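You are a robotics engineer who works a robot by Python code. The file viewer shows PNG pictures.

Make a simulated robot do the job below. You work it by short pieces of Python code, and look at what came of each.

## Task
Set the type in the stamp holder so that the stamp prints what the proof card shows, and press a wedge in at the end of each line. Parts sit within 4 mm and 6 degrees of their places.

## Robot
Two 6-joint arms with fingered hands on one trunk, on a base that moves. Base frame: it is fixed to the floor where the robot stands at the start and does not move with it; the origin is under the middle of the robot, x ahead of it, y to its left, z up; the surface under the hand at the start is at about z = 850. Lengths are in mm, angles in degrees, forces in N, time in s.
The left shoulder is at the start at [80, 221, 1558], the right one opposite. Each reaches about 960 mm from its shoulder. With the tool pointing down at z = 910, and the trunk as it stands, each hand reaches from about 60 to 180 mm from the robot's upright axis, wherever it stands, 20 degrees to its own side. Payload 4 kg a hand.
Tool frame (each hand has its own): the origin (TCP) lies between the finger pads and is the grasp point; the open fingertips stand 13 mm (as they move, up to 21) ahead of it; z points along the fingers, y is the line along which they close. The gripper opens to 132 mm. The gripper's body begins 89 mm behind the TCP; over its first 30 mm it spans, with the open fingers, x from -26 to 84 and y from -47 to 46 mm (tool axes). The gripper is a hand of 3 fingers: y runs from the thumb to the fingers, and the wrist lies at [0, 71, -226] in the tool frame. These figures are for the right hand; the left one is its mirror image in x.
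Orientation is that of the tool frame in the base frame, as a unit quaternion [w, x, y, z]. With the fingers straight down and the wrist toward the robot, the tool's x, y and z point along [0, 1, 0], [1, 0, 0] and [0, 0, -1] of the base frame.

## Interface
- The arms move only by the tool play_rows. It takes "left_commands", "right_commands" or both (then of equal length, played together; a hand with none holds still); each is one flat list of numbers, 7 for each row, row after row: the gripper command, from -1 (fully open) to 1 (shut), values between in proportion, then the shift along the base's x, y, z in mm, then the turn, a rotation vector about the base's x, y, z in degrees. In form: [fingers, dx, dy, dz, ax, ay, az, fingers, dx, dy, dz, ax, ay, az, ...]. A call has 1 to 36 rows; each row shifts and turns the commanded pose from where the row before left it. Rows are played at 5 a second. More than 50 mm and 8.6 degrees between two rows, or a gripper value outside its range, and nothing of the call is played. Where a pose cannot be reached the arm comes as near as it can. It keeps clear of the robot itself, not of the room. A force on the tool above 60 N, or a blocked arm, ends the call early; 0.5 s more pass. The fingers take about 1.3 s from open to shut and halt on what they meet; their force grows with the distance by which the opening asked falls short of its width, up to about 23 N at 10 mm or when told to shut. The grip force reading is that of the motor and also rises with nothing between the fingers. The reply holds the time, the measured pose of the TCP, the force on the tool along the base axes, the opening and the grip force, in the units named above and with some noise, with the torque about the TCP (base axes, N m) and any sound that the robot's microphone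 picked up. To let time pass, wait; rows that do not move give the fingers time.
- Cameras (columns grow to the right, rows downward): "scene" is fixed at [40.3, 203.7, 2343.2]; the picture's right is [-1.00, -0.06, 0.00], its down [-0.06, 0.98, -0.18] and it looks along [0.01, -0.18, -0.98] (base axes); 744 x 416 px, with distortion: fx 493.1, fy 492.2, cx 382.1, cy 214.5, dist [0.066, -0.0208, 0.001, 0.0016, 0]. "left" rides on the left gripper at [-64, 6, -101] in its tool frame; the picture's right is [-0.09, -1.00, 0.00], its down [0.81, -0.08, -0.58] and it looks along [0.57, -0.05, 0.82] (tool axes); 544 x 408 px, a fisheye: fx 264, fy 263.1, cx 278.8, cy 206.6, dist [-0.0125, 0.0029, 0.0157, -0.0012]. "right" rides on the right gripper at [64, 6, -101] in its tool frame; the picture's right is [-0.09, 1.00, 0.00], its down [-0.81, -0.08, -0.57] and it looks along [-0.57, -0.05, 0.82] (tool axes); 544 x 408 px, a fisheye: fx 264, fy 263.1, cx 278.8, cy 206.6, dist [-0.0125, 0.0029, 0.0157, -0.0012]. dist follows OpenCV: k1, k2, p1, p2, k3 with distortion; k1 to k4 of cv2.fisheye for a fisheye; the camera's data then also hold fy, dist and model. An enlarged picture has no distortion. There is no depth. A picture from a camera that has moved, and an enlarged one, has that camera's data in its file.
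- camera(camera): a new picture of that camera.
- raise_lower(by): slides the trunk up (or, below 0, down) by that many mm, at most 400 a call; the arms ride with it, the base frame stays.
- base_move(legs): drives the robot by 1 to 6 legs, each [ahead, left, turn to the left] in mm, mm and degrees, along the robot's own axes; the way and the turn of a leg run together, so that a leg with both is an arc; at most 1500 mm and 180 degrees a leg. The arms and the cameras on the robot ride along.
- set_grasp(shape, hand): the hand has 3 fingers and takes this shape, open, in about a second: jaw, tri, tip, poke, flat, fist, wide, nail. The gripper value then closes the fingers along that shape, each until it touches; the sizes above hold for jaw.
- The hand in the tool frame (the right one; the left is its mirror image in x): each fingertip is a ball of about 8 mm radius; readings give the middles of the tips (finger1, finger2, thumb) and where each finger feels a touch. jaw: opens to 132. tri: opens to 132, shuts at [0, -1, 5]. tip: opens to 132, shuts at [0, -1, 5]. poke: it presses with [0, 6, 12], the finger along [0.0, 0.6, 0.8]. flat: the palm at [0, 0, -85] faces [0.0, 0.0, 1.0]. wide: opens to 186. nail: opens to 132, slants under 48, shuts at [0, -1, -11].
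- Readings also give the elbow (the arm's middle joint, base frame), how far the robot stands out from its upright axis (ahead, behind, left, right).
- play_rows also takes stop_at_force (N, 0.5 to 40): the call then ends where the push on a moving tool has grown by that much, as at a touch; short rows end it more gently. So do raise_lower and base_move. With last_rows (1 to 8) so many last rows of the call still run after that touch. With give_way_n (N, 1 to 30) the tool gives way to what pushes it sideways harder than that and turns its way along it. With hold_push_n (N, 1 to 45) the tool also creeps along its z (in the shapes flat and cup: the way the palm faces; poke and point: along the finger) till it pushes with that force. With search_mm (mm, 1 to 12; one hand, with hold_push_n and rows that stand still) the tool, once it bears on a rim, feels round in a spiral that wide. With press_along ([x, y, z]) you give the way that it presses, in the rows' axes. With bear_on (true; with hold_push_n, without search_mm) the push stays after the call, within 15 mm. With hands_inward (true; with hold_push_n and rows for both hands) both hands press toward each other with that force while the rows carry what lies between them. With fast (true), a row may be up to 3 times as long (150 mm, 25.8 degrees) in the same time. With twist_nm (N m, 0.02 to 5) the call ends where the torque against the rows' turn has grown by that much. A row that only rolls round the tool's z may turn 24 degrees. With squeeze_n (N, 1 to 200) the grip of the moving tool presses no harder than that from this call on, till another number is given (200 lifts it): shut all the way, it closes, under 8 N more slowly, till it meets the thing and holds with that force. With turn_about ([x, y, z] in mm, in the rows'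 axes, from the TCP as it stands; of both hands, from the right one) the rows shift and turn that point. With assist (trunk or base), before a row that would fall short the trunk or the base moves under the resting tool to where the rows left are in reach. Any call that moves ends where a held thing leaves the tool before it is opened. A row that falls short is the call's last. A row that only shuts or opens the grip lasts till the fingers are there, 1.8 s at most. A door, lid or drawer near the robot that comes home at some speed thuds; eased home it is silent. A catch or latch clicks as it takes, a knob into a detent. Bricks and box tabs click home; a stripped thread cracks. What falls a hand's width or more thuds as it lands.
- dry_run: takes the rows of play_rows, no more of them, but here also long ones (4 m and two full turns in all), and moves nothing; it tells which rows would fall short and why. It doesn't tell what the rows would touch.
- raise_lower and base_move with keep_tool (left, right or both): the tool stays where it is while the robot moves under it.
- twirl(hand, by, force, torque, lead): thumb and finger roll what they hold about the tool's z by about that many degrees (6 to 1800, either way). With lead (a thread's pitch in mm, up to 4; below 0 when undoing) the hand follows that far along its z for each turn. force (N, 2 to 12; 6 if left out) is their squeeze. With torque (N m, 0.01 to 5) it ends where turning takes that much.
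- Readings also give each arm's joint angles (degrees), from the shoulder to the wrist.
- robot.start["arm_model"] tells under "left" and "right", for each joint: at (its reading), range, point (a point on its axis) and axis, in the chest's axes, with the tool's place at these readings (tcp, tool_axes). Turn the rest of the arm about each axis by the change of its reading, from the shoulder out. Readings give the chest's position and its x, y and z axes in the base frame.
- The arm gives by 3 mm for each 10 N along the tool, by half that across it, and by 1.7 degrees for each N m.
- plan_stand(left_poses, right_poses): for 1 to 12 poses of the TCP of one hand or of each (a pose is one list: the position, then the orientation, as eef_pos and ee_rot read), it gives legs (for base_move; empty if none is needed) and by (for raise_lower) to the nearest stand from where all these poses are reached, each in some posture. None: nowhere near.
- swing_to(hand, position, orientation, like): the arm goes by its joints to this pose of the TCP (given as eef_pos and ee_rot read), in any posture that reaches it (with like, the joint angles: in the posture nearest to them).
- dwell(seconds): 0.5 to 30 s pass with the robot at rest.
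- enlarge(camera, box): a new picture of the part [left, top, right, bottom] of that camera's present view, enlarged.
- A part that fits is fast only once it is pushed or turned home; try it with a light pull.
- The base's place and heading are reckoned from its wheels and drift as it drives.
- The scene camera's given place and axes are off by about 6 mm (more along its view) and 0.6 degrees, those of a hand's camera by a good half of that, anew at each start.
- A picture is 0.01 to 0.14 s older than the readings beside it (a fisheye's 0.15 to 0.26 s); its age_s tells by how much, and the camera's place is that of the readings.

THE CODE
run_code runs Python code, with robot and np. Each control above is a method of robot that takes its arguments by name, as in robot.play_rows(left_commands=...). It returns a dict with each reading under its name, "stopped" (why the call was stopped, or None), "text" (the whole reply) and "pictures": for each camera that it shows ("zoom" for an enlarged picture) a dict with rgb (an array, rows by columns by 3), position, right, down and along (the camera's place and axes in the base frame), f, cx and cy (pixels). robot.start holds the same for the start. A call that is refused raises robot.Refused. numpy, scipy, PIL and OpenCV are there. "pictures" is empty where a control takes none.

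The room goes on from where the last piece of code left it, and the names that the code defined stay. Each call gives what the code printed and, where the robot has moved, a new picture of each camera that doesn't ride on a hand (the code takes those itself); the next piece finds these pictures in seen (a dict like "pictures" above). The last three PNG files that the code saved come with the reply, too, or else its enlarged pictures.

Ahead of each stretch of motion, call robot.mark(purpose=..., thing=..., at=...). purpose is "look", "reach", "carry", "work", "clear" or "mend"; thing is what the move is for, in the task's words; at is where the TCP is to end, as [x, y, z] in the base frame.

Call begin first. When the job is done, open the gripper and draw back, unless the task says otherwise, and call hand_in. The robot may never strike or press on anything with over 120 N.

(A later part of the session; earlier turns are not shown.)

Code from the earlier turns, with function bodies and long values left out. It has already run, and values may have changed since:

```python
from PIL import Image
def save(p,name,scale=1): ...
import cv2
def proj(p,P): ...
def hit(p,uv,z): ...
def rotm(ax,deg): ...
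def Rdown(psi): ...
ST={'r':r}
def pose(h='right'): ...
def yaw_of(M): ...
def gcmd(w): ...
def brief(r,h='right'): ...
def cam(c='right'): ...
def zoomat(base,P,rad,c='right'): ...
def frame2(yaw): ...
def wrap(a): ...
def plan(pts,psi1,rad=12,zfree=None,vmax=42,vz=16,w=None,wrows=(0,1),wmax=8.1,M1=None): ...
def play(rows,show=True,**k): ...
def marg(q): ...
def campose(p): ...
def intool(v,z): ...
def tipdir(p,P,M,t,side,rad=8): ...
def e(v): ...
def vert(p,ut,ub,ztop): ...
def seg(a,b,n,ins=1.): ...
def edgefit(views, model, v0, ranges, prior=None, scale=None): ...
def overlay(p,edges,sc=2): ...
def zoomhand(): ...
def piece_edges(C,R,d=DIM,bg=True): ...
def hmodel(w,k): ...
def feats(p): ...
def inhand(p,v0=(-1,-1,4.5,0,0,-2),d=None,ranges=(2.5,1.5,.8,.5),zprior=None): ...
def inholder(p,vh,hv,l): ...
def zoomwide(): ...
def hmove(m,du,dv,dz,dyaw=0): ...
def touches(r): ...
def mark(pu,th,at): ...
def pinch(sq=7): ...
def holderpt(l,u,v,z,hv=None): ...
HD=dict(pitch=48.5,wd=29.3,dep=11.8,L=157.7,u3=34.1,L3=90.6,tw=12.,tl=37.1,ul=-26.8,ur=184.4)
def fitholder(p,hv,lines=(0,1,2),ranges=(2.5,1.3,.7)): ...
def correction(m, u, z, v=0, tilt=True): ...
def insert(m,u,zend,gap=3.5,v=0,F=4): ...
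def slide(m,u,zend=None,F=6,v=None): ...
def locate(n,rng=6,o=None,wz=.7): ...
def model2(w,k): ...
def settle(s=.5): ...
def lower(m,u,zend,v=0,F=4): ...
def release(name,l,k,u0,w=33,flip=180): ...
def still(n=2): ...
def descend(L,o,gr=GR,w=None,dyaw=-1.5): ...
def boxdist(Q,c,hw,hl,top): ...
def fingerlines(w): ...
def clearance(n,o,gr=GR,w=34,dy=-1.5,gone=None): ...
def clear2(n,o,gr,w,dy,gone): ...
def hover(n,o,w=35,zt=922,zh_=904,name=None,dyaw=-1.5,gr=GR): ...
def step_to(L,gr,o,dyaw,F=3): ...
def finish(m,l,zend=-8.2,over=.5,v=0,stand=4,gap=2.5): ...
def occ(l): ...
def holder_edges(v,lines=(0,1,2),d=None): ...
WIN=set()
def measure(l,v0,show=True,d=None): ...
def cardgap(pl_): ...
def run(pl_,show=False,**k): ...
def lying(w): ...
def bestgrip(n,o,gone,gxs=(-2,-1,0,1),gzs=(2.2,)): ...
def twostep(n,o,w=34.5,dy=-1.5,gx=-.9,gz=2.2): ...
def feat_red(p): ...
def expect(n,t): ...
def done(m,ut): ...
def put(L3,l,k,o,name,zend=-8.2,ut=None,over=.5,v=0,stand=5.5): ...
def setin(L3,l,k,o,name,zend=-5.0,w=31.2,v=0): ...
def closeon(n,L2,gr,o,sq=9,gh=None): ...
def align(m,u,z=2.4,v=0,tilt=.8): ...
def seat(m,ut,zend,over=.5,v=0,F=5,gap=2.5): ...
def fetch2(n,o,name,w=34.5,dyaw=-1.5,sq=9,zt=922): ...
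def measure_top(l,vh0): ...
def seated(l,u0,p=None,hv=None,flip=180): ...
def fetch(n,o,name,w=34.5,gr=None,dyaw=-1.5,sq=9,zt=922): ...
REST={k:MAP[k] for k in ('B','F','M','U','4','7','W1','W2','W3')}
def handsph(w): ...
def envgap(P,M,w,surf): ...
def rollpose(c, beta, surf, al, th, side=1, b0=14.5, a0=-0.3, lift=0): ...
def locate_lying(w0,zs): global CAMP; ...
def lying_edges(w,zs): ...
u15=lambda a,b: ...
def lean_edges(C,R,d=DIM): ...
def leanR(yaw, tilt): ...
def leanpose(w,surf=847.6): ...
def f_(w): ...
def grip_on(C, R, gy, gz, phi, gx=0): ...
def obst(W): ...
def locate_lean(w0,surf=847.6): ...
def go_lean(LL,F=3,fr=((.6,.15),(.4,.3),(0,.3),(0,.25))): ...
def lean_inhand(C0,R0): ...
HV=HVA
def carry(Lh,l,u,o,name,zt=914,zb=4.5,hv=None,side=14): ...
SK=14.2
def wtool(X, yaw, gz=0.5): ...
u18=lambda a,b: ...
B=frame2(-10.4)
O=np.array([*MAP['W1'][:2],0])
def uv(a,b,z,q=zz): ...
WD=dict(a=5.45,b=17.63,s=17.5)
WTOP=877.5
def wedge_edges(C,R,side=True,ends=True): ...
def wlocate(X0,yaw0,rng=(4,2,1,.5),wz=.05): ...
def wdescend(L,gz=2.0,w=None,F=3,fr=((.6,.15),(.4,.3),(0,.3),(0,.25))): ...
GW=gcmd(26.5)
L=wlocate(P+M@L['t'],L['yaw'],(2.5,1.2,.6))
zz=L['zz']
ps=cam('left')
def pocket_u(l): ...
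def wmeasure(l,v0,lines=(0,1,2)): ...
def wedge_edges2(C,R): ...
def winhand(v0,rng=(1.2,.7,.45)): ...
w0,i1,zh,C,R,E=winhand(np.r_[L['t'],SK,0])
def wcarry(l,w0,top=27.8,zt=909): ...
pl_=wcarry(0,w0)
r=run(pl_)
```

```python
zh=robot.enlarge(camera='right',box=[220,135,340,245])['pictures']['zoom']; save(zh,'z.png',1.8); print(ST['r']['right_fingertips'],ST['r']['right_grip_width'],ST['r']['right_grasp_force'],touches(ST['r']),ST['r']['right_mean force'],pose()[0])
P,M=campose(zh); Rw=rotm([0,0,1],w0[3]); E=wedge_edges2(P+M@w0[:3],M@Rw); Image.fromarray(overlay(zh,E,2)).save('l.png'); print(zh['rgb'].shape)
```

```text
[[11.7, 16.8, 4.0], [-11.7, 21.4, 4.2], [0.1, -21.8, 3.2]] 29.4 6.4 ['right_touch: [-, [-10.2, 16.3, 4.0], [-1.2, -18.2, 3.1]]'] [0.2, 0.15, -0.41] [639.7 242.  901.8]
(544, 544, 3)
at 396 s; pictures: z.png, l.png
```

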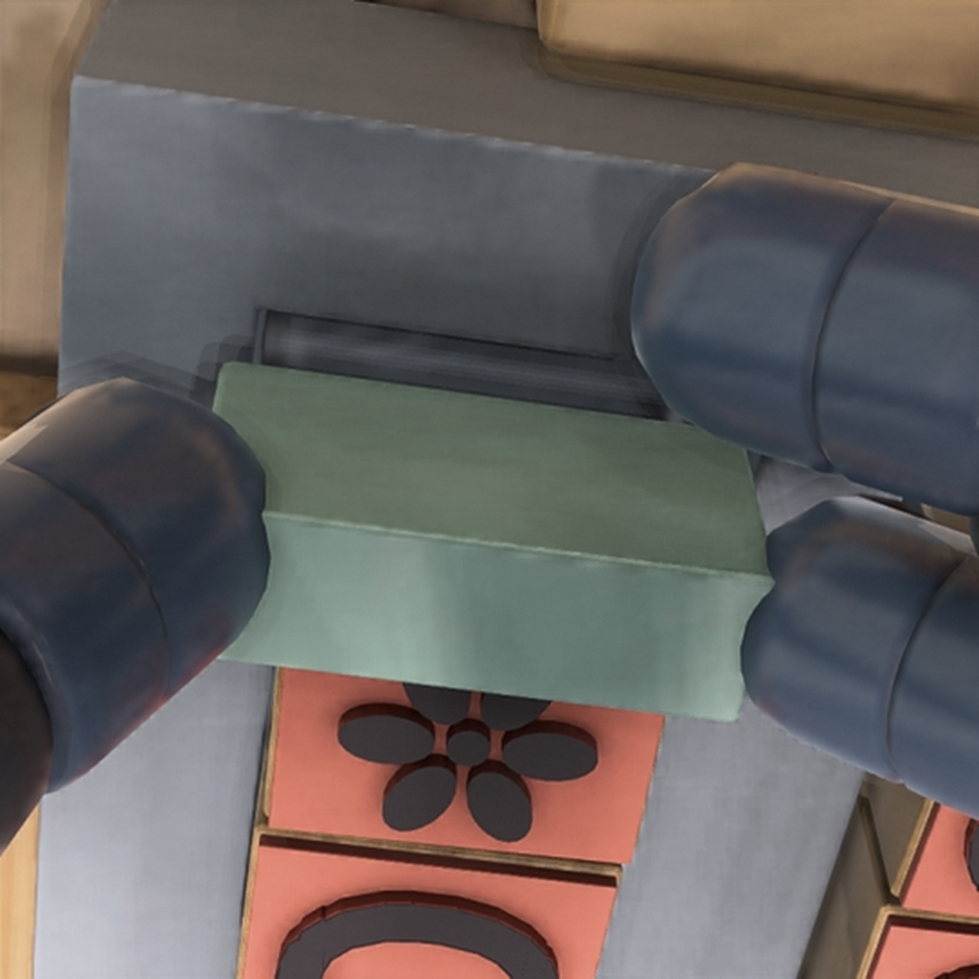

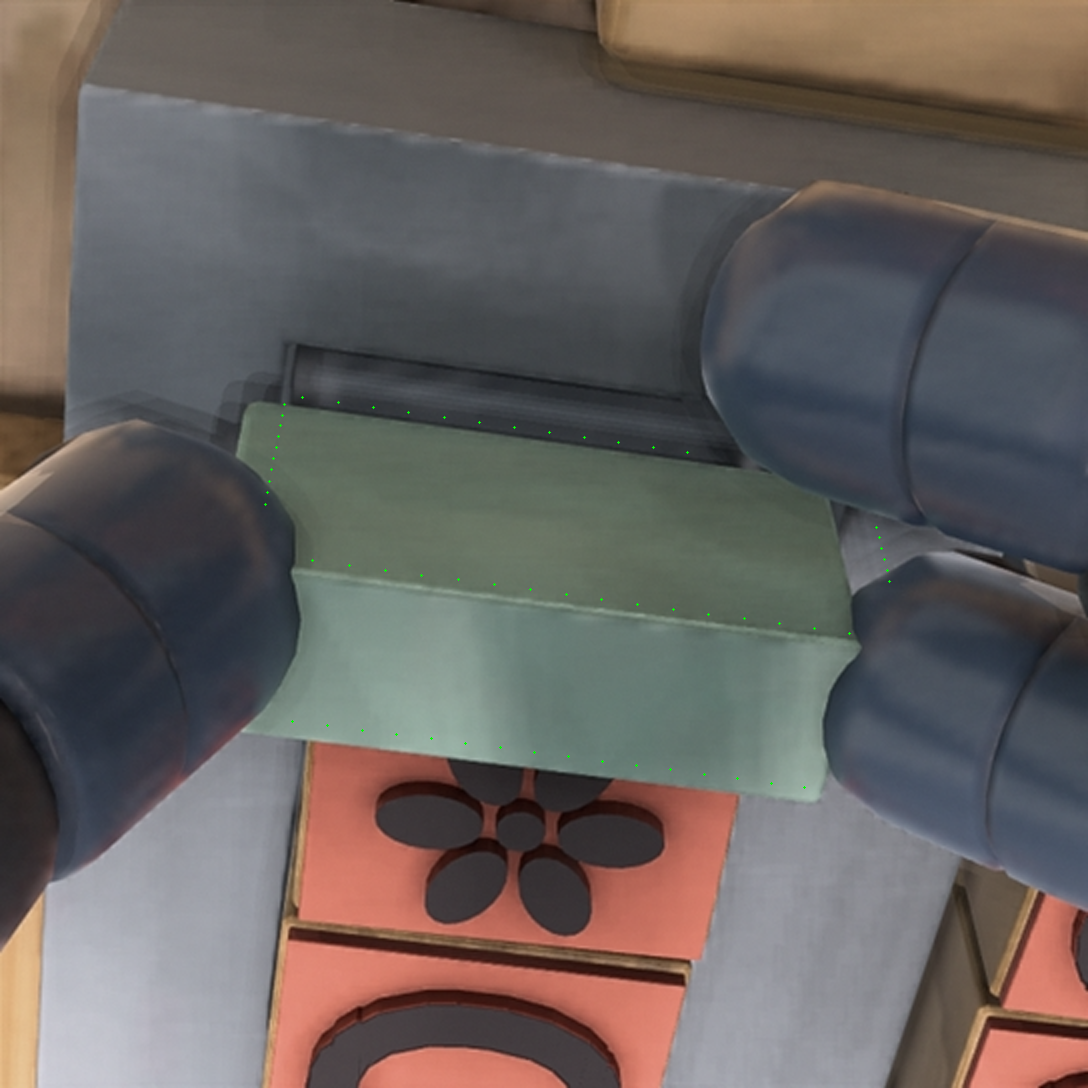

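```python
def winhand(v0,rng=(1.2,.7,.45)):
    zh=robot.enlarge(camera='right',box=[220,135,340,245])['pictures']['zoom']; P,M=campose(zh)
    Rw=lambda w:rotm([0,0,1],w[3])@rotm([0,1,0],w[4])
    model=lambda w,k:wedge_edges2(P+M@w[:3],M@Rw(w)); best=None
    for dy in (0,-1.2,-2.4,1.2,2.4):
        s0=np.array(v0,float); s0[:3]+=Rw(v0)[:,1]*dy
        w,info=edgefit([zh],model,s0,rng,prior=lambda w:np.r_[np.full(12,(w[2]-v0[2])*.15),w[4]*.01,(w[:2]-s0[:2])*.01])
        q=sum(info['cnt'])-30*info['med']
        if best is None or q>best[0]: best=(q,w,info)
    _,w,info=best
    return w,info,zh,P+M@w[:3],M@Rw(w),model(w,0)
def wedge_edges2(C,R):
    a,b,s_=WD['a'],WD['b'],WD['s']
    L=[(seg([-a,-b,.15],[-a,b,.15],16,4),[-1,0,0],'green',1,.04),(seg([a-.2,-b,.1],[a-.2,b,.1],16,5),[1,0,0],'lum',0,.04),
       (seg([a-.15,b,4],[a-.15,b,14],8),[0,1,0],'green',1,.03),(seg([a-.15,-b,9],[a-.15,-b,s_],8),[0,-1,0],'green',1,.03),(seg([a,-b,s_],[a,b-10,s_],12),[1,0,0],'green',1,.03)]
    return [(C+Q@R.T,R@np.array(N,float),f,sg,th) for Q,N,f,sg,th in L]
def pocket_edges(v,l):
    d=HD; Bq=frame2(v[3]); Oq=np.array(v[:3]); T=lambda Q:Oq+Q[:,:2]@Bq+Q[:,2:]*[0,0,1]; c=-d['pitch']*l; u2=(d['u3']+d['L3'] if l==2 else d['L'])+d['tw']
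    out=[(T(seg([u2,c-4,0],[u2,c+d['tl']/2,0],14)),Bq[0],'lum',-1,.03),(T(seg([u2-4,c+d['tl']/2,0],[u2,c+d['tl']/2,0],5,.5)),Bq[1],'lum',-1,.03)]
    return out
def rim_edges(v):
    d=HD; Bq=frame2(v[3]); Oq=np.array(v[:3]); T=lambda Q:Oq+Q[:,:2]@Bq+Q[:,2:]*[0,0,1]
    return [(T(seg([d['ur'],30,0],[d['ur'],-126,0],50)),Bq[0],'warm',-1,.03),(T(seg([-25,d['vt'],0],[184,d['vt'],0],50)),Bq[1],'warm',-1,.08),(T(seg([-25,d['vb'],0],[184,d['vb'],0],50)),-Bq[1],'warm',-1,.08)]
def wmeasure(l,v0,hv0=None):
    hv0=HV if hv0 is None else hv0
    w,i1,zh,C,R,E=winhand(v0); zw=robot.enlarge(camera='right',box=[130,60,420,330])['pictures']['zoom']
    h_,i2=edgefit([zh,zw],lambda h_,k:pocket_edges(h_,l)+rim_edges(h_) if k==0 else rim_edges(h_),hv0[:4],(2.5,1.3,.7),prior=lambda h_:np.r_[(h_[:2]-hv0[:2])*.03,np.full(6,(h_[2]-871.6)*.1)]); hv=np.r_[h_,HV[4:]]
    Bm=np.vstack([frame2(hv[3]),[0,0,1]]); Oc=holderpt(l,pocket_u(l),0,0,hv)
    top=Bm@(C-Oc); foot=Bm@(C+R@[0,0,WD['s']]-Oc); dy=wrap(yaw_of(R)-180-hv[3])
    print('in hand',w,round(i1['med'],3),i1['cnt'],'holder',hv[:4],round(i2['med'],3),i2['cnt'],'| top',top,'shoulder',foot,'yaw',round(dy,2))
    a_=overlay(zh,E+pocket_edges(hv,l)+rim_edges(hv),1); b_=overlay(zw,rim_edges(hv)+pocket_edges(hv,l),1); b_=cv2.resize(b_,(int(b_.shape[1]*a_.shape[0]/b_.shape[0]),a_.shape[0]))
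    Image.fromarray(np.hstack([a_,b_])).save('a.png')
    return dict(w=w,hv=hv,top=top,foot=foot,dy=dy,C=C,R=R,P=campose(zh)[0],M=campose(zh)[1],B=Bm,Oc=Oc)
m=wmeasure(0,w0)
```

```text
in hand [-6.87 -1.68  2.02 14.42 -0.48] 0.037 [16, 16, 4, 5, 7] holder [667.78 410.84 873.07 -10.45] 0.047 [14, 5, 19, 12, 0, 31, 41, 8] | top [ 0.66  2.89 25.8 ] shoulder [0.56 2.87 8.2 ] yaw -0.15
at 396 s; pictures: a.png
```

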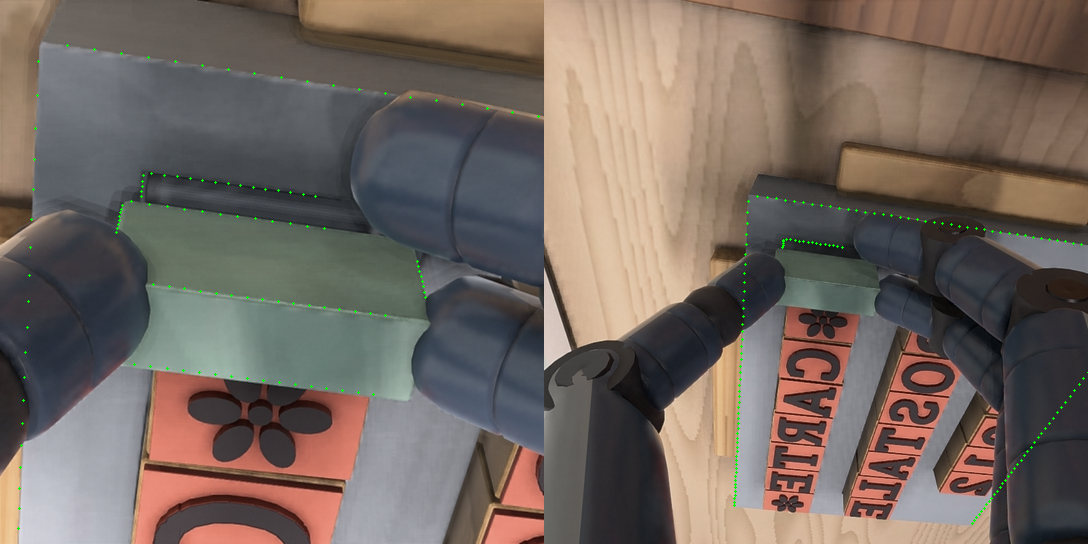

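```python
def wshift(m,du,dv,dz,dyaw=0,n=2,**k):
    d=np.array([du,dv,dz])@m['B']; Q=rotm([0,0,1],dyaw); d=d+(m['C']+Q@(m['P']-m['C'])-m['P']); f=[.6,.4] if n==2 else [1/n]*n
    r=play(sum([[ST['g'],*(d*a_),0,0,dyaw*a_] for a_ in f],[]),show=False,**k); print('shift',r['stopped'],r['right_contact_force'],r['right_grasp_force'],touches(r)); settle(); return r
wshift(m,-.7,-2.35,-.5); m=wmeasure(0,m['w'],m['hv'])
```

```text
shift None [-0.1, 0.1, 0.6] 7.0 ['right_touch: [-, [-9.7, 16.3, 4.3], [-0.7, -19.0, 2.9]]']
in hand [-6.79 -1.69  1.92 14.35 -0.19] 0.033 [16, 16, 7, 7, 10] holder [668.71 410.39 872.08 -10.62] 0.029 [14, 5, 19, 7, 0, 30, 41, 10] | top [-0.55  0.25 26.84] shoulder [-0.55  0.27  9.24] yaw -0.11
at 397 s; pictures: scene, a.png
```

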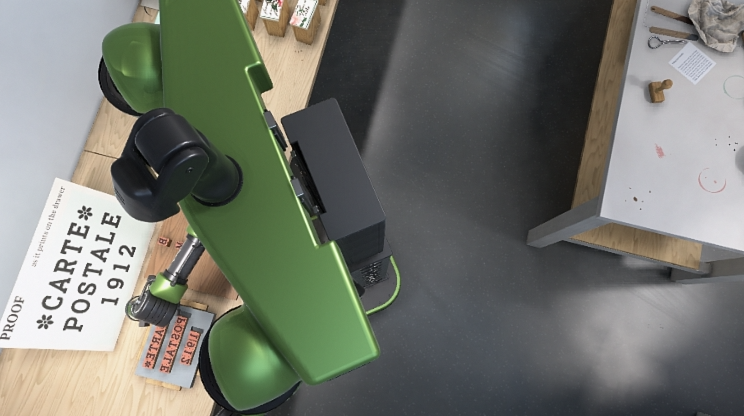

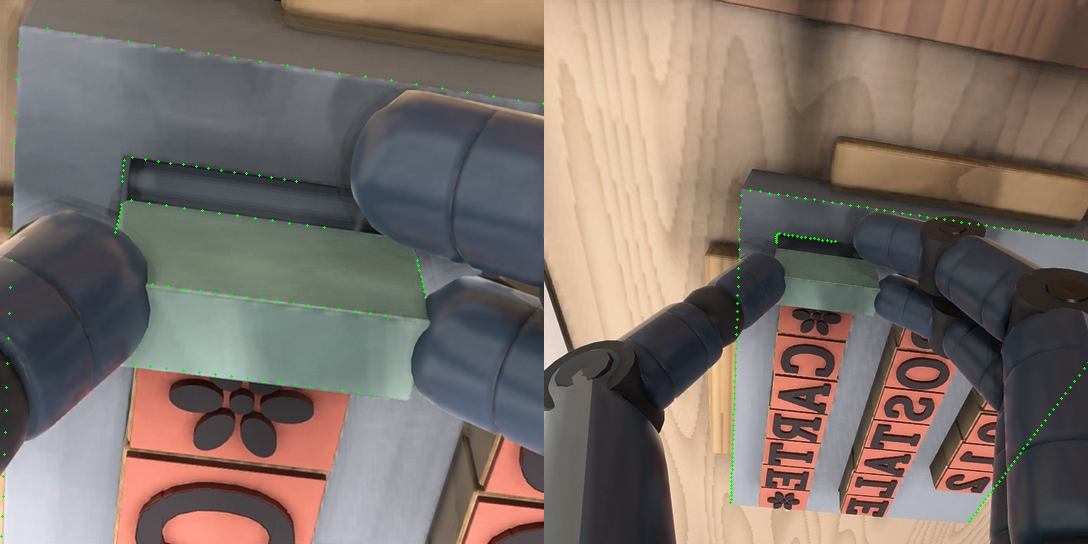

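```python
wshift(m,.3,-.1,-9.8,n=4,stop_at_force=3); m=wmeasure(0,m['w'],m['hv']); print(ST['r']['right_mean force'])
```

```text
shift None [0.3, -0.3, -0.1] 6.8 ['right_touch: [-, [-10.4, 15.5, 4.0], [-1.1, -18.9, 2.8]]']
in hand [-6.58 -1.5   1.56 13.98  1.08] 0.027 [16, 16, 7, 5, 0] holder [668.44 410.68 873.07 -10.56] 0.046 [14, 3, 16, 2, 0, 33, 40, 7] | top [-0.69  0.61 17.49] shoulder [-0.32  0.58 -0.1 ] yaw 0.28
[0.16, -0.51, -0.08]
at 399 s; pictures: scene, a.png
```

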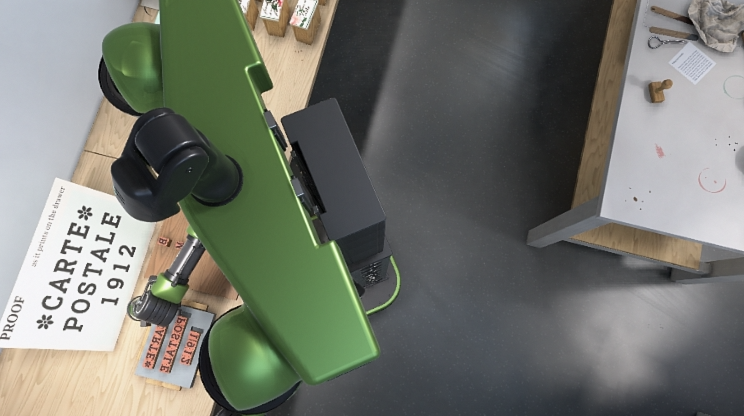

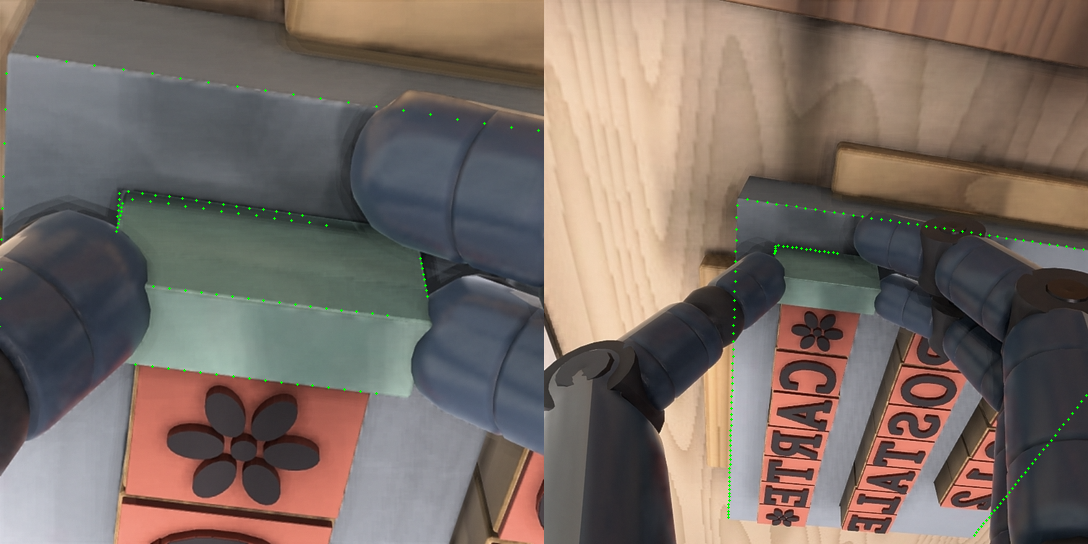

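```python
mark('clear','wedge',pose()[0]+[0,0,15])
r=play([gcmd(39),0,0,0,0,0,0]*3,show=False); print(touches(r)); settle()
def wstate(l,hv0,z0=12,show='s.png'):
    p=cam(); zw=robot.enlarge(camera='right',box=[130,60,420,330])['pictures']['zoom']; zh=zoomat(p,holderpt(l,pocket_u(l),0,5,hv0),27)
    h_,i2=edgefit([zh,zw],lambda h_,k:pocket_edges(h_,l)+rim_edges(h_) if k==0 else rim_edges(h_),hv0[:4],(2.5,1.3,.7),prior=lambda h_:np.r_[(h_[:2]-hv0[:2])*.03,np.full(6,(h_[2]-871.6)*.1)]); hv=np.r_[h_,HV[4:]]
    Bm=np.vstack([frame2(hv[3]),[0,0,1]]); Oc=holderpt(l,pocket_u(l),0,0,hv); best=None
    model=lambda w,k:wedge_edges(Oc+w[:3]@Bm,Rdown(hv[3]+180+w[3]),side=False)
    for z in (z0-4,z0-2,z0,z0+2,z0+4):
        w,info=edgefit([zh],model,[0,0,z,0],(1.5,.8,.5),prior=lambda w:np.r_[np.full(4,w[0]*.15),w[1]*.01,(w[2]-z)*.01,w[3]*.01])
        q=sum(info['cnt'])-60*info['med']
        if best is None or q>best[0]: best=(q,w,info)
    _,w,info=best; print('wedge u,v,top,yaw',w,round(info['med'],3),info['cnt'],'holder',hv[:4])
    Image.fromarray(overlay(zh,model(w,0)+pocket_edges(hv,l),2)).save(show); return w,hv,zh
ws,hv,zh=wstate(0,m['hv'],14)
```

```text
[]
wedge u,v,top,yaw [ 1.35 -0.12 13.23  0.35] 0.05 [16, 16, 8, 8] holder [668.41 410.67 873.16 -10.55]
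at 401 s; pictures: scene, s.png
```

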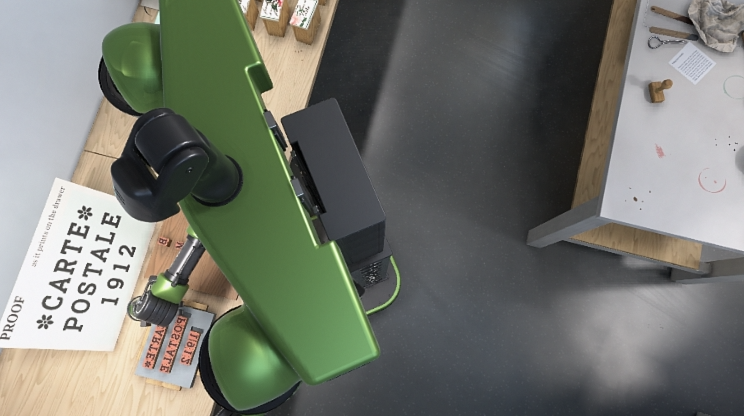

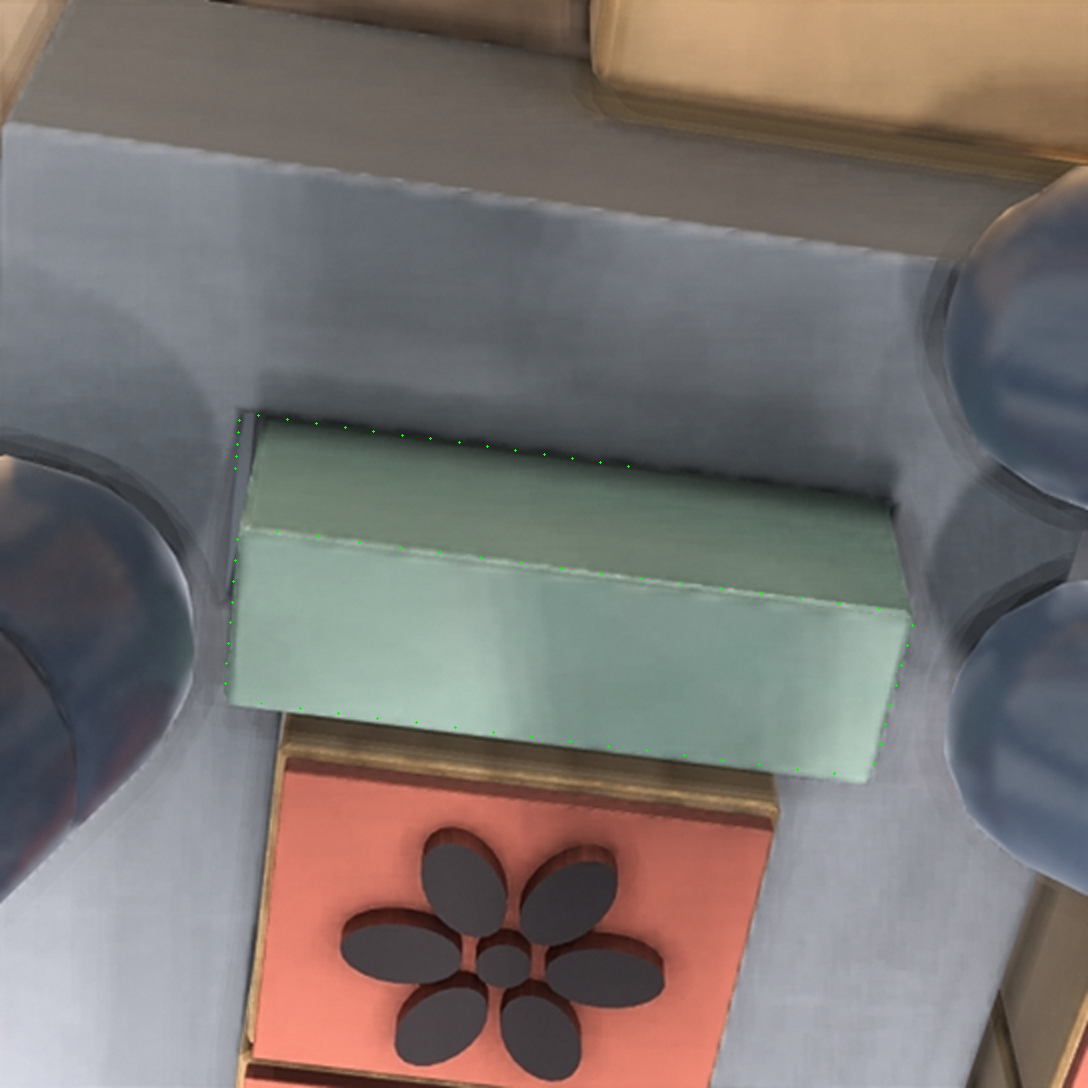

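```python
def wpress(l,hv,top,F=22,du=1.3):
    P,M=pose(); X=holderpt(l,pocket_u(l)+du,0,top,hv); Pc=X-M@[-13.1,7.0,16.3]; Ph=Pc+[0,0,4]
    mark('work','wedge',Pc-[0,0,4]); d=Ph-P; g0=ST['g']; gs=gcmd(2)
    rows=[g0,d[0]*.05,d[1]*.05,d[2]*.45,0,0,0, g0,d[0]*.25,d[1]*.25,d[2]*.45,0,0,0, gcmd(20),d[0]*.4,d[1]*.4,d[2]*.1+1,0,0,0, gs,d[0]*.3,d[1]*.3,0,0,0,0, gs,0,0,-1,0,0,0]
    r=play(rows); print(touches(r)); return Pc
Pc=wpress(0,hv,13.2); settle(); print(Pc); zh=robot.enlarge(camera='right',box=[215,125,345,255])['pictures']['zoom']; save(zh,'z.png',1.6)
```

```text
t 402.3 stop None pos [646.0, 235.3, 905.0] yaw -176.3 zax [0.001, -0.001, -1.0] F [0.6, 0.0, -0.4] w 0.2 gf 0.0 q [-36.0, 1.8, 0.0, 85.5, -36.5, -68.7, -112.8] tips [[11.8, 8.8, 5.1], [-12.2, 7.1, 5.2], [-0.1, -9.2, 3.9]]
[]
[645.83 234.89 902.69]
at 403 s; pictures: scene, z.png
```

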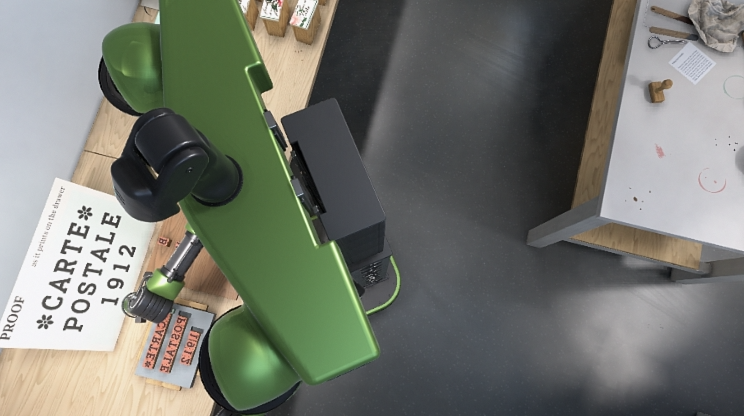

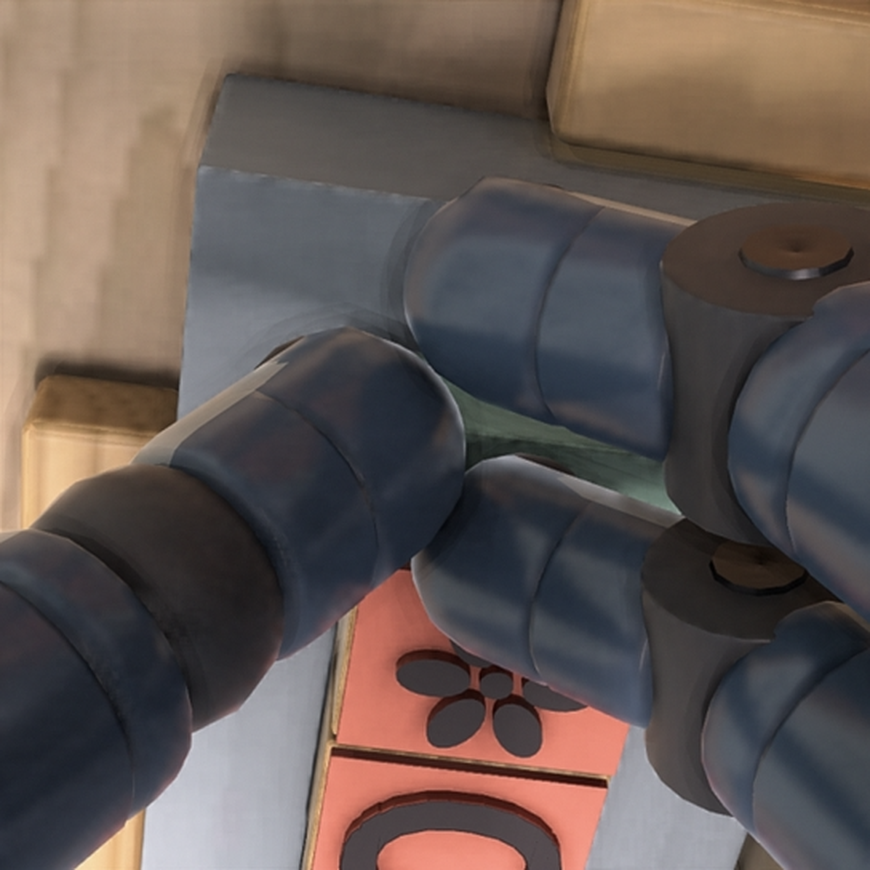

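```python
g=ST['g']; r=play([g,0,0,-1.6,0,0,0]*12,stop_at_force=18); print(r['text'][:600]); print(touches(r)); r=settle(); brief(r); print(r['right_mean force'],r['right_moment'],touches(r))
zh=robot.enlarge(camera='right',box=[215,125,345,255])['pictures']['zoom']; save(zh,'z.png',1.6)
```

```text
t 405.5 stop stopped in row 11 (right hand): the force on the tool changed by as much as was asked; the commanded pose now lies on the row's line, as far along as the tool got pos [646.8, 234.8, 898.0] yaw -176.2 zax [0.001, 0.007, -1.0] F [-0.8, -1.7, 5.1] w 0.3 gf 6.7 q [-36.0, 1.8, 0.0, 84.5, -36.6, -67.3, -112.0] tips [[12.0, 3.4, 3.5], [-12.0, 2.6, 4.3], [0.5, -4.1, 3.3]]
time: 405.5
left_eef_pos: [415.6, 529.6, 1041.0]
left_ee_rot: [0.181, 0.42, 0.818, 0.349]
left_contact_force: [-0.7, -0.4, 0.1]
left_moment: [-0.03, 0.05, 0.0]
left_grip_width: 132.1
left_grasp_force: 0.0
left_shape: jaw
left_fingertips: [[-11.6, 74.3, 4.7], [12.2, 74.0, 5.0], [0.1, -75.4, 4.1]]
left_joint angles: [29.5, -23.8, 0.0, 128.2, 2.5, -98.4, -20.4]
left_elbow: [134.7, 179.1, 1196.1]
right_eef_pos: [646.8, 234.8, 898.0]
right_ee_rot: [-0.003, 0.73, -0.683, -0.002]
right_contact_force: [-0.8, -1.7, 5.1]
right_moment: [0.0, 0.02, 0.0]
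right_grip_width: 0.3
right_grasp_force: 6.7
right_s
['right_touch: [-, [-8.4, 0.5, 9.8], -]', 'heard: snap']
t 406.0 stop None pos [647.0, 234.8, 898.1] yaw -176.2 zax [0.001, 0.007, -1.0] F [-0.9, -2.0, 3.7] w 0.3 gf 6.6 q [-35.9, 1.8, 0.0, 84.5, -36.6, -67.3, -112.0] tips [[12.0, 3.4, 3.5], [-12.0, 2.6, 4.3], [0.5, -4.1, 3.3]]
[-1.47, -1.82, 4.58] [0.01, 0.03, 0.0] ['right_touch: [-, [-8.3, -0.2, 8.9], -]']
at 406 s; pictures: scene, z.png
```

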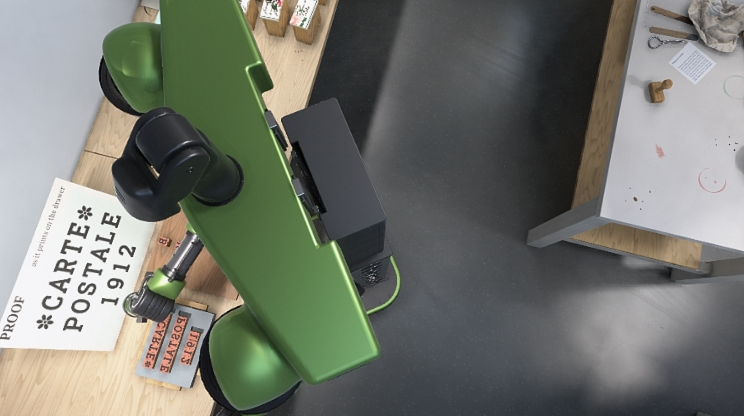

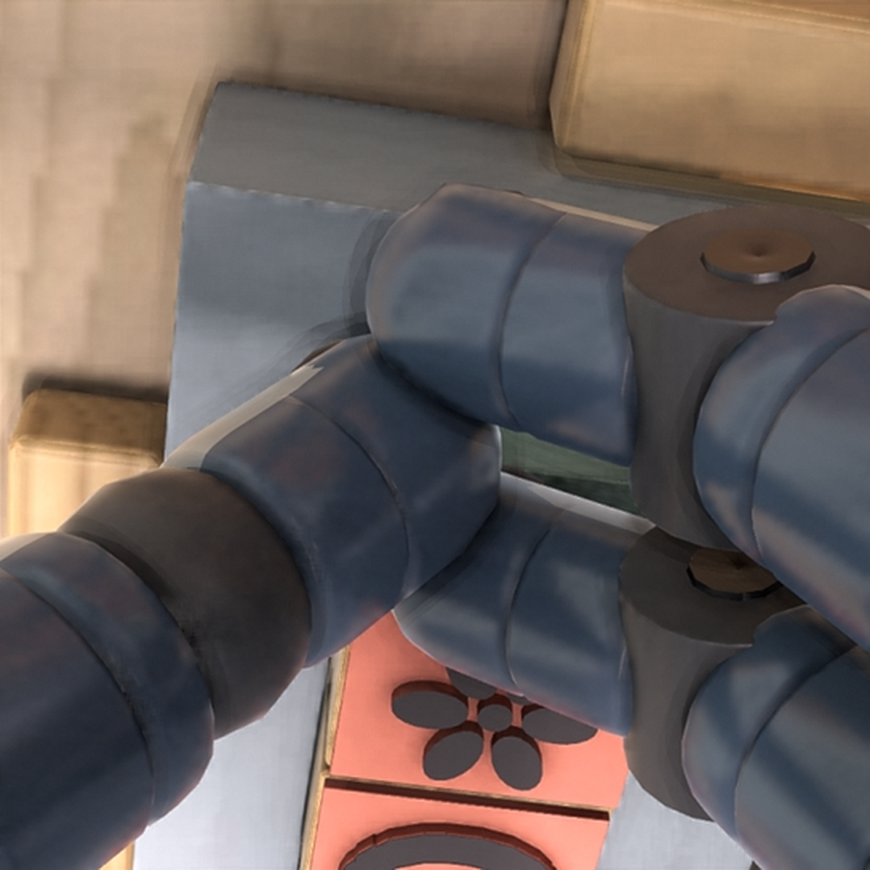

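```python
WIN.add(0); REST.pop('W1',None)
def wfetch(X0,zt=914):
    Pg,Mg=wtool(X0,-10.5,2); P,M=pose(); mark('reach','wedge',Pg)
    pl_=plan([[P[0],P[1],zt],[Pg[0],Pg[1],zt],Pg+[0,0,19]],yaw_of(Mg),rad=[(10,50),(50,10)],w=44,wrows=(.2,.7))
    print(pl_['Ps'].round(0).tolist()); r=run(pl_); assert r['stopped'] is None; settle()
    L=wlocate(np.array(X0,float),-10.5); assert abs(L['X'][2]-WTOP)<2.5 and L['zz'] is not None
    wdescend(L,gz=2.1); L=wlocate(L['X'],L['yaw'],(2.5,1.2,.6)); return L
L=wfetch([460.2,70.3,878.0])
```

```text
[[647.0, 235.0, 904.0], [628.0, 217.0, 913.0], [599.0, 190.0, 914.0], [569.0, 163.0, 914.0], [540.0, 136.0, 914.0], [510.0, 109.0, 914.0], [481.0, 82.0, 913.0], [461.0, 63.0, 905.0], [461.0, 63.0, 899.0]]
wedge [461.18  69.94 878.78 -10.49] 0.044 [16, 16, 8, 8, 10, 10] in tool [-8.72 -1.3  19.59] skew 14.2
None [-0.3, -0.4, -0.3] []
wedge [459.69  69.9  878.53 -10.48] 0.041 [16, 16, 8, 8, 10, 10] in tool [-6.45  0.94  1.35] skew 14.3
at 411 s; pictures: scene, l.png
```

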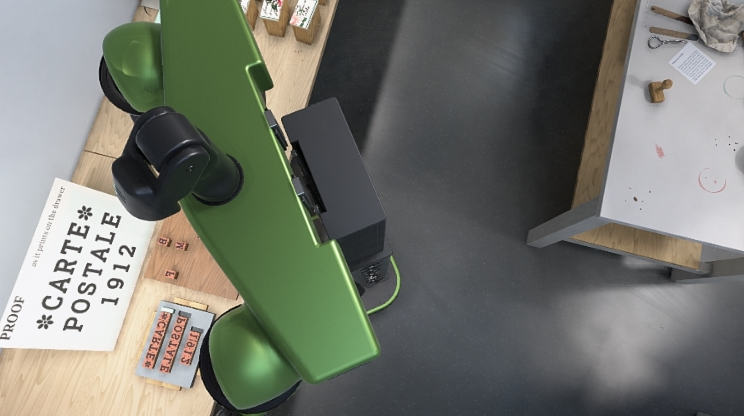

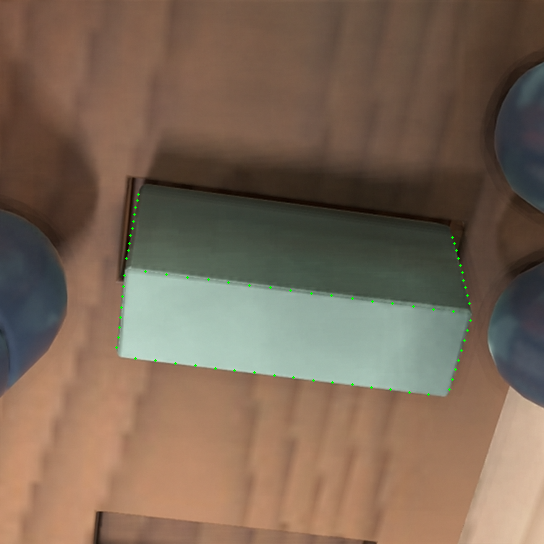

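```python
def wclose(L,gz=1.9):
    e=L['t']-[-7.1,0,gz]; e[1]*=.6; d=L['M']@e*.75
    r=play([gcmd(38),*d,0,0,0]+[GW,0,0,0,0,0,0]*3,squeeze_n=7,show=False); r=settle(); print(r['right_grip_width'],r['right_grasp_force'],r['right_fingertips'],touches(r))
    L=wlocate(L['X'],L['yaw'],(2.5,1.2,.6)); w0,i1,zh,C,R,E=winhand(np.r_[L['t'],SK,0]); print(w0,i1); return L,w0
L,w0=wclose(L)
```

```text
30.8 6.9 [[11.4, 17.2, 4.2], [-12.6, 24.7, 5.3], [-0.1, -23.3, 3.7]] ['right_touch: [-, [-10.4, 18.1, 5.0], [-2.2, -16.2, 3.3]]']
wedge [459.74  70.2  879.22 -10.35] 0.057 [16, 16, 2, 1, 3, 7] in tool [-7.33  1.04  1.46] skew 14.1
[-6.96  0.91  1.4  14.43 -0.58] {'n': 72, 'med': 0.05619835264985673, 'cnt': [16, 16, 5, 8, 12]}
at 413 s; pictures: scene, l.png
```

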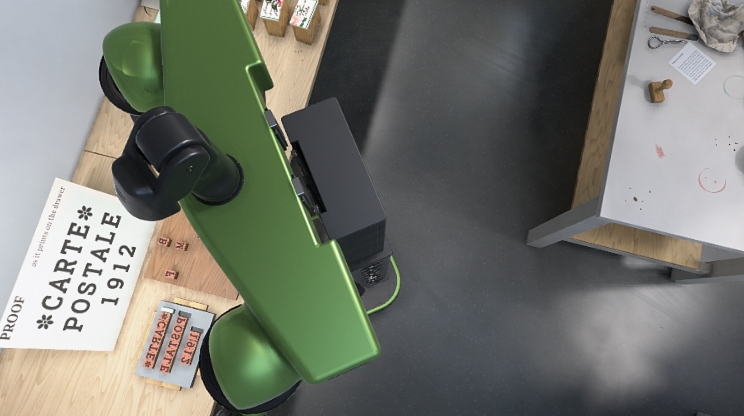

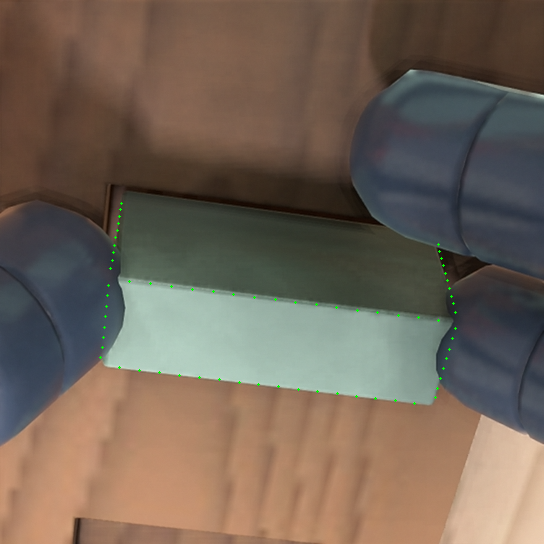

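```python
HV=np.r_[668.3,410.6,872.0,-10.53,HV[4:]]
pl_=wcarry(1,w0,top=27.3); print(pl_['Ps'].round(0).tolist()); r=run(pl_); print(r['stopped'],r['right_grasp_force'],r['right_fingertips']); settle(); m=wmeasure(1,w0)
zq=zoomat(cam(),holderpt(0,164.7,0,5,m['hv']),28); save(zq,'z.png',1.6)
```

```text
[[461.0, 64.0, 885.0], [461.0, 64.0, 894.0], [464.0, 68.0, 903.0], [475.0, 84.0, 908.0], [490.0, 104.0, 909.0], [506.0, 125.0, 909.0], [521.0, 146.0, 909.0], [536.0, 166.0, 909.0], [551.0, 187.0, 909.0], [566.0, 208.0, 909.0], [581.0, 229.0, 908.0], [591.0, 247.0, 904.0], [592.0, 251.0, 901.0]]
None 7.4 [[11.4, 17.2, 4.2], [-12.1, 24.8, 4.8], [-0.1, -23.3, 3.7]]
in hand [-7.04  0.9   1.33 14.5  -3.65] 0.01 [16, 16, 1, 8, 0] holder [668.48 409.58 871.48 -10.43] 0.065 [14, 5, 21, 0, 0, 42, 17, 34] | top [ 1.22 -1.47 26.6 ] shoulder [ 0.12 -1.44  9.03] yaw -0.21
at 417 s; pictures: scene, a.png, z.png
```

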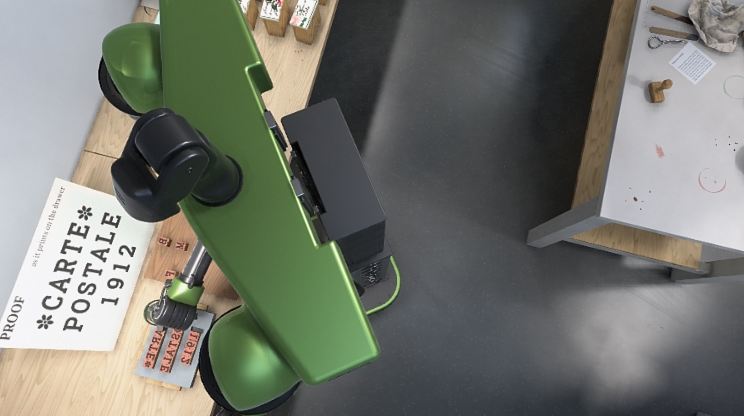

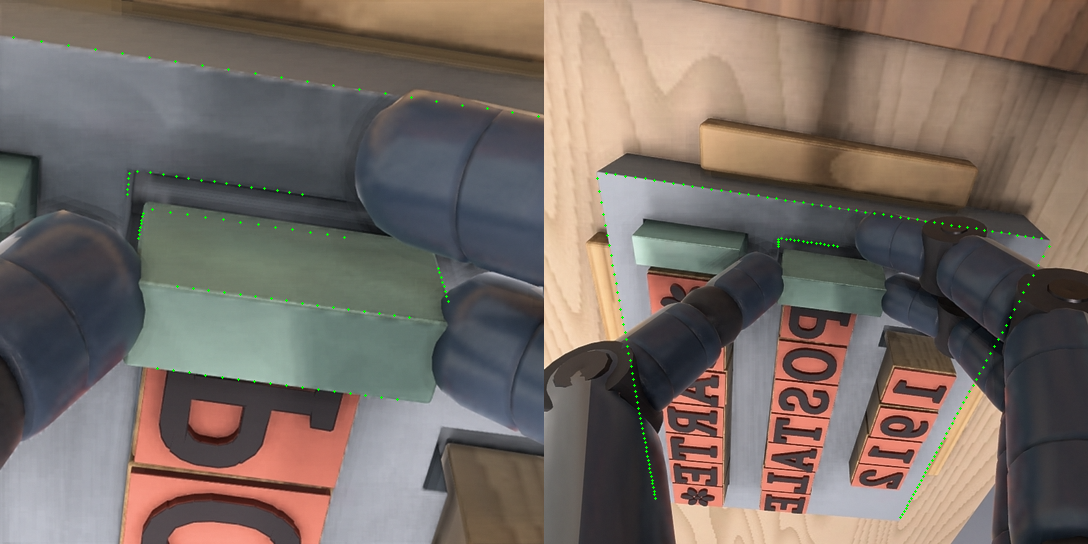

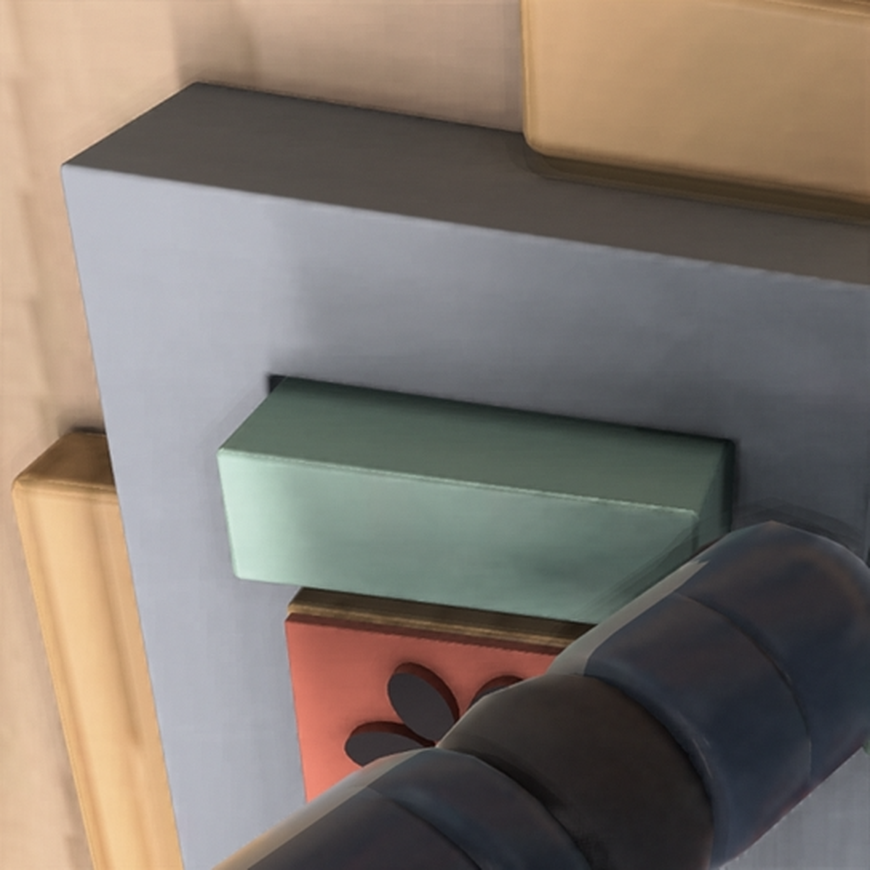

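```python
u16=lambda a,b:(np.array([a,b])+.5)/1.6-.5; hv=m['hv']; O0=holderpt(0,164.7,0,0,hv)
print('pocket',[(m['B']@(hit(zq,u16(*q),hv[2])[0]-O0)).round(2) for q in ((268,375),(738,439))])
for z in (9,10,11,12,13,14): print(z,[(m['B']@(hit(zq,u16(*q),hv[2]+z)[0]-O0)).round(2)[:2] for q in ((219,451),(697,512),(236,577))])
def wedge_edges2(C,R):
    a,b,s_=WD['a'],WD['b'],WD['s']
    L=[(seg([-a,-b,.15],[-a,b,.15],16,4),[-1,0,0],'green',1,.04),(seg([a-.2,-b,.1],[a-.2,b,.1],16,5),[1,0,0],'lum',0,.04),
       (seg([a-.15,b,4],[a-.15,b,14],8),[0,1,0],'green',1,.02),(seg([a-.15,-b,9],[a-.15,-b,s_],8),[0,-1,0],'green',1,.02),(seg([a,-b,s_],[a,b-10,s_],12),[1,0,0],'green',1,.012)]
    return [(C+Q@R.T,R@np.array(N,float),f,sg,th) for Q,N,f,sg,th in L]
wshift(m,-.8,1.2,-.7); m=wmeasure(1,np.r_[m['w'][:4],0],m['hv'])
```

```text
pocket [array([ 5.92, 18.56,  0.  ]), array([  6.16, -18.69,   0.  ])]
9 [array([ 3.54, 19.08]), array([  3.96, -17.06]), array([-7.65, 19.14])]
10 [array([ 4.1 , 18.61]), array([  4.52, -17.23]), array([-6.99, 18.68])]
11 [array([ 4.67, 18.15]), array([  5.08, -17.39]), array([-6.34, 18.21])]
12 [array([ 5.23, 17.68]), array([  5.64, -17.55]), array([-5.68, 17.75])]
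13 [array([ 5.8 , 17.22]), array([  6.2 , -17.72]), array([-5.02, 17.28])]
14 [array([ 6.36, 16.75]), array([  6.76, -17.88]), array([-4.36, 16.81])]
shift None [0.3, 0.7, 0.1] 7.0 ['right_touch: [-, [-10.3, 18.3, 4.8], [-2.0, -16.0, 2.9]]']
in hand [-7.02  0.84  1.27 15.44 -0.8 ] 0.047 [16, 16, 5, 8, 11] holder [668.97 409.87 871.58 -10.46] 0.05 [14, 5, 20, 0, 0, 44, 16, 34] | top [ 1.83 -0.35 26.49] shoulder [ 1.65 -0.35  8.89] yaw -1.15
at 419 s; pictures: scene, a.png
```

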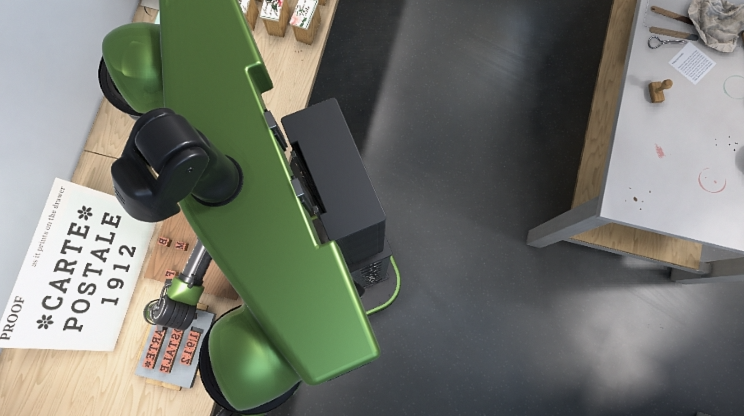

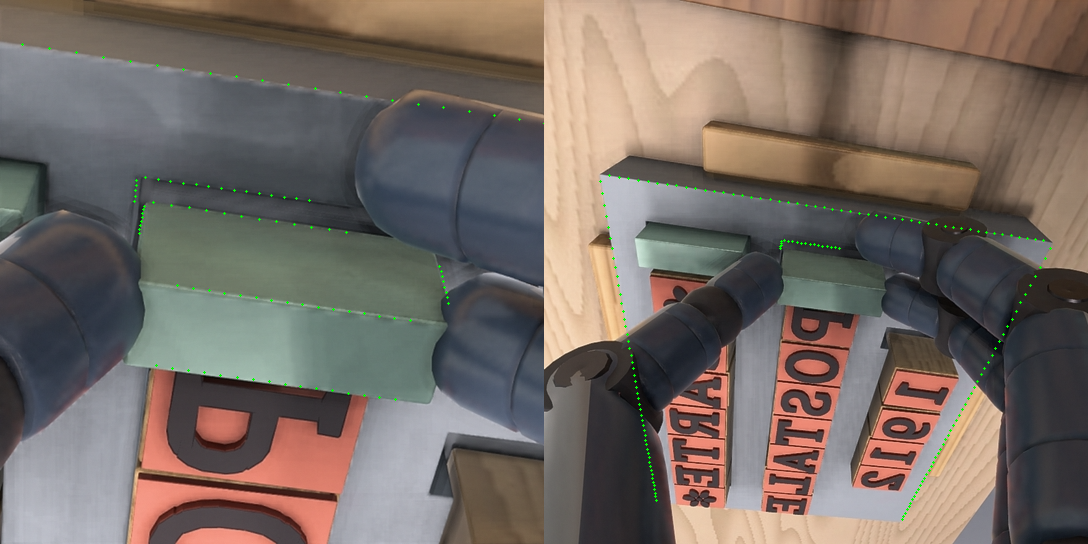

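```python
def wdown(m,du,dv,dz,dyaw=0,F=3):
    d=np.array([du,dv,0])@m['B']; Q=rotm([0,0,1],dyaw); d=d+(m['C']+Q@(m['P']-m['C'])-m['P']); g=ST['g']; rows=[g,d[0]*.7,d[1]*.7,-.3,0,0,dyaw*.7,g,d[0]*.3,d[1]*.3,-1.0,0,0,dyaw*.3]
    n=int(np.ceil((-dz-1.3)/2.3)); rows+=[g,0,0,(dz+1.3)/n,0,0,0]*n
    r=play(rows,show=False,stop_at_force=F); print('down',r['stopped'],r['right_contact_force'],r['right_grasp_force'],touches(r)); settle(); return r
wdown(m,-1.4,.25,-5.3,.5); m=wmeasure(1,np.r_[m['w'][:3],14.5,0],m['hv']); print(ST['r']['right_mean force'])
```

```text
down None [-0.4, -0.2, 0.6] 7.1 ['right_touch: [-, [-9.3, 19.4, 4.7], [0.9, -19.1, 4.4]]']
in hand [-6.99  0.91  1.25 15.27 -0.58] 0.068 [16, 16, 6, 8, 12] holder [668.51 410.   872.14 -10.48] 0.054 [14, 5, 20, 0, 0, 38, 17, 34] | top [ 0.31 -0.42 22.28] shoulder [ 0.2  -0.37  4.68] yaw -0.51
[-0.68, 0.46, 2.1]
at 420 s; pictures: scene, a.png
```

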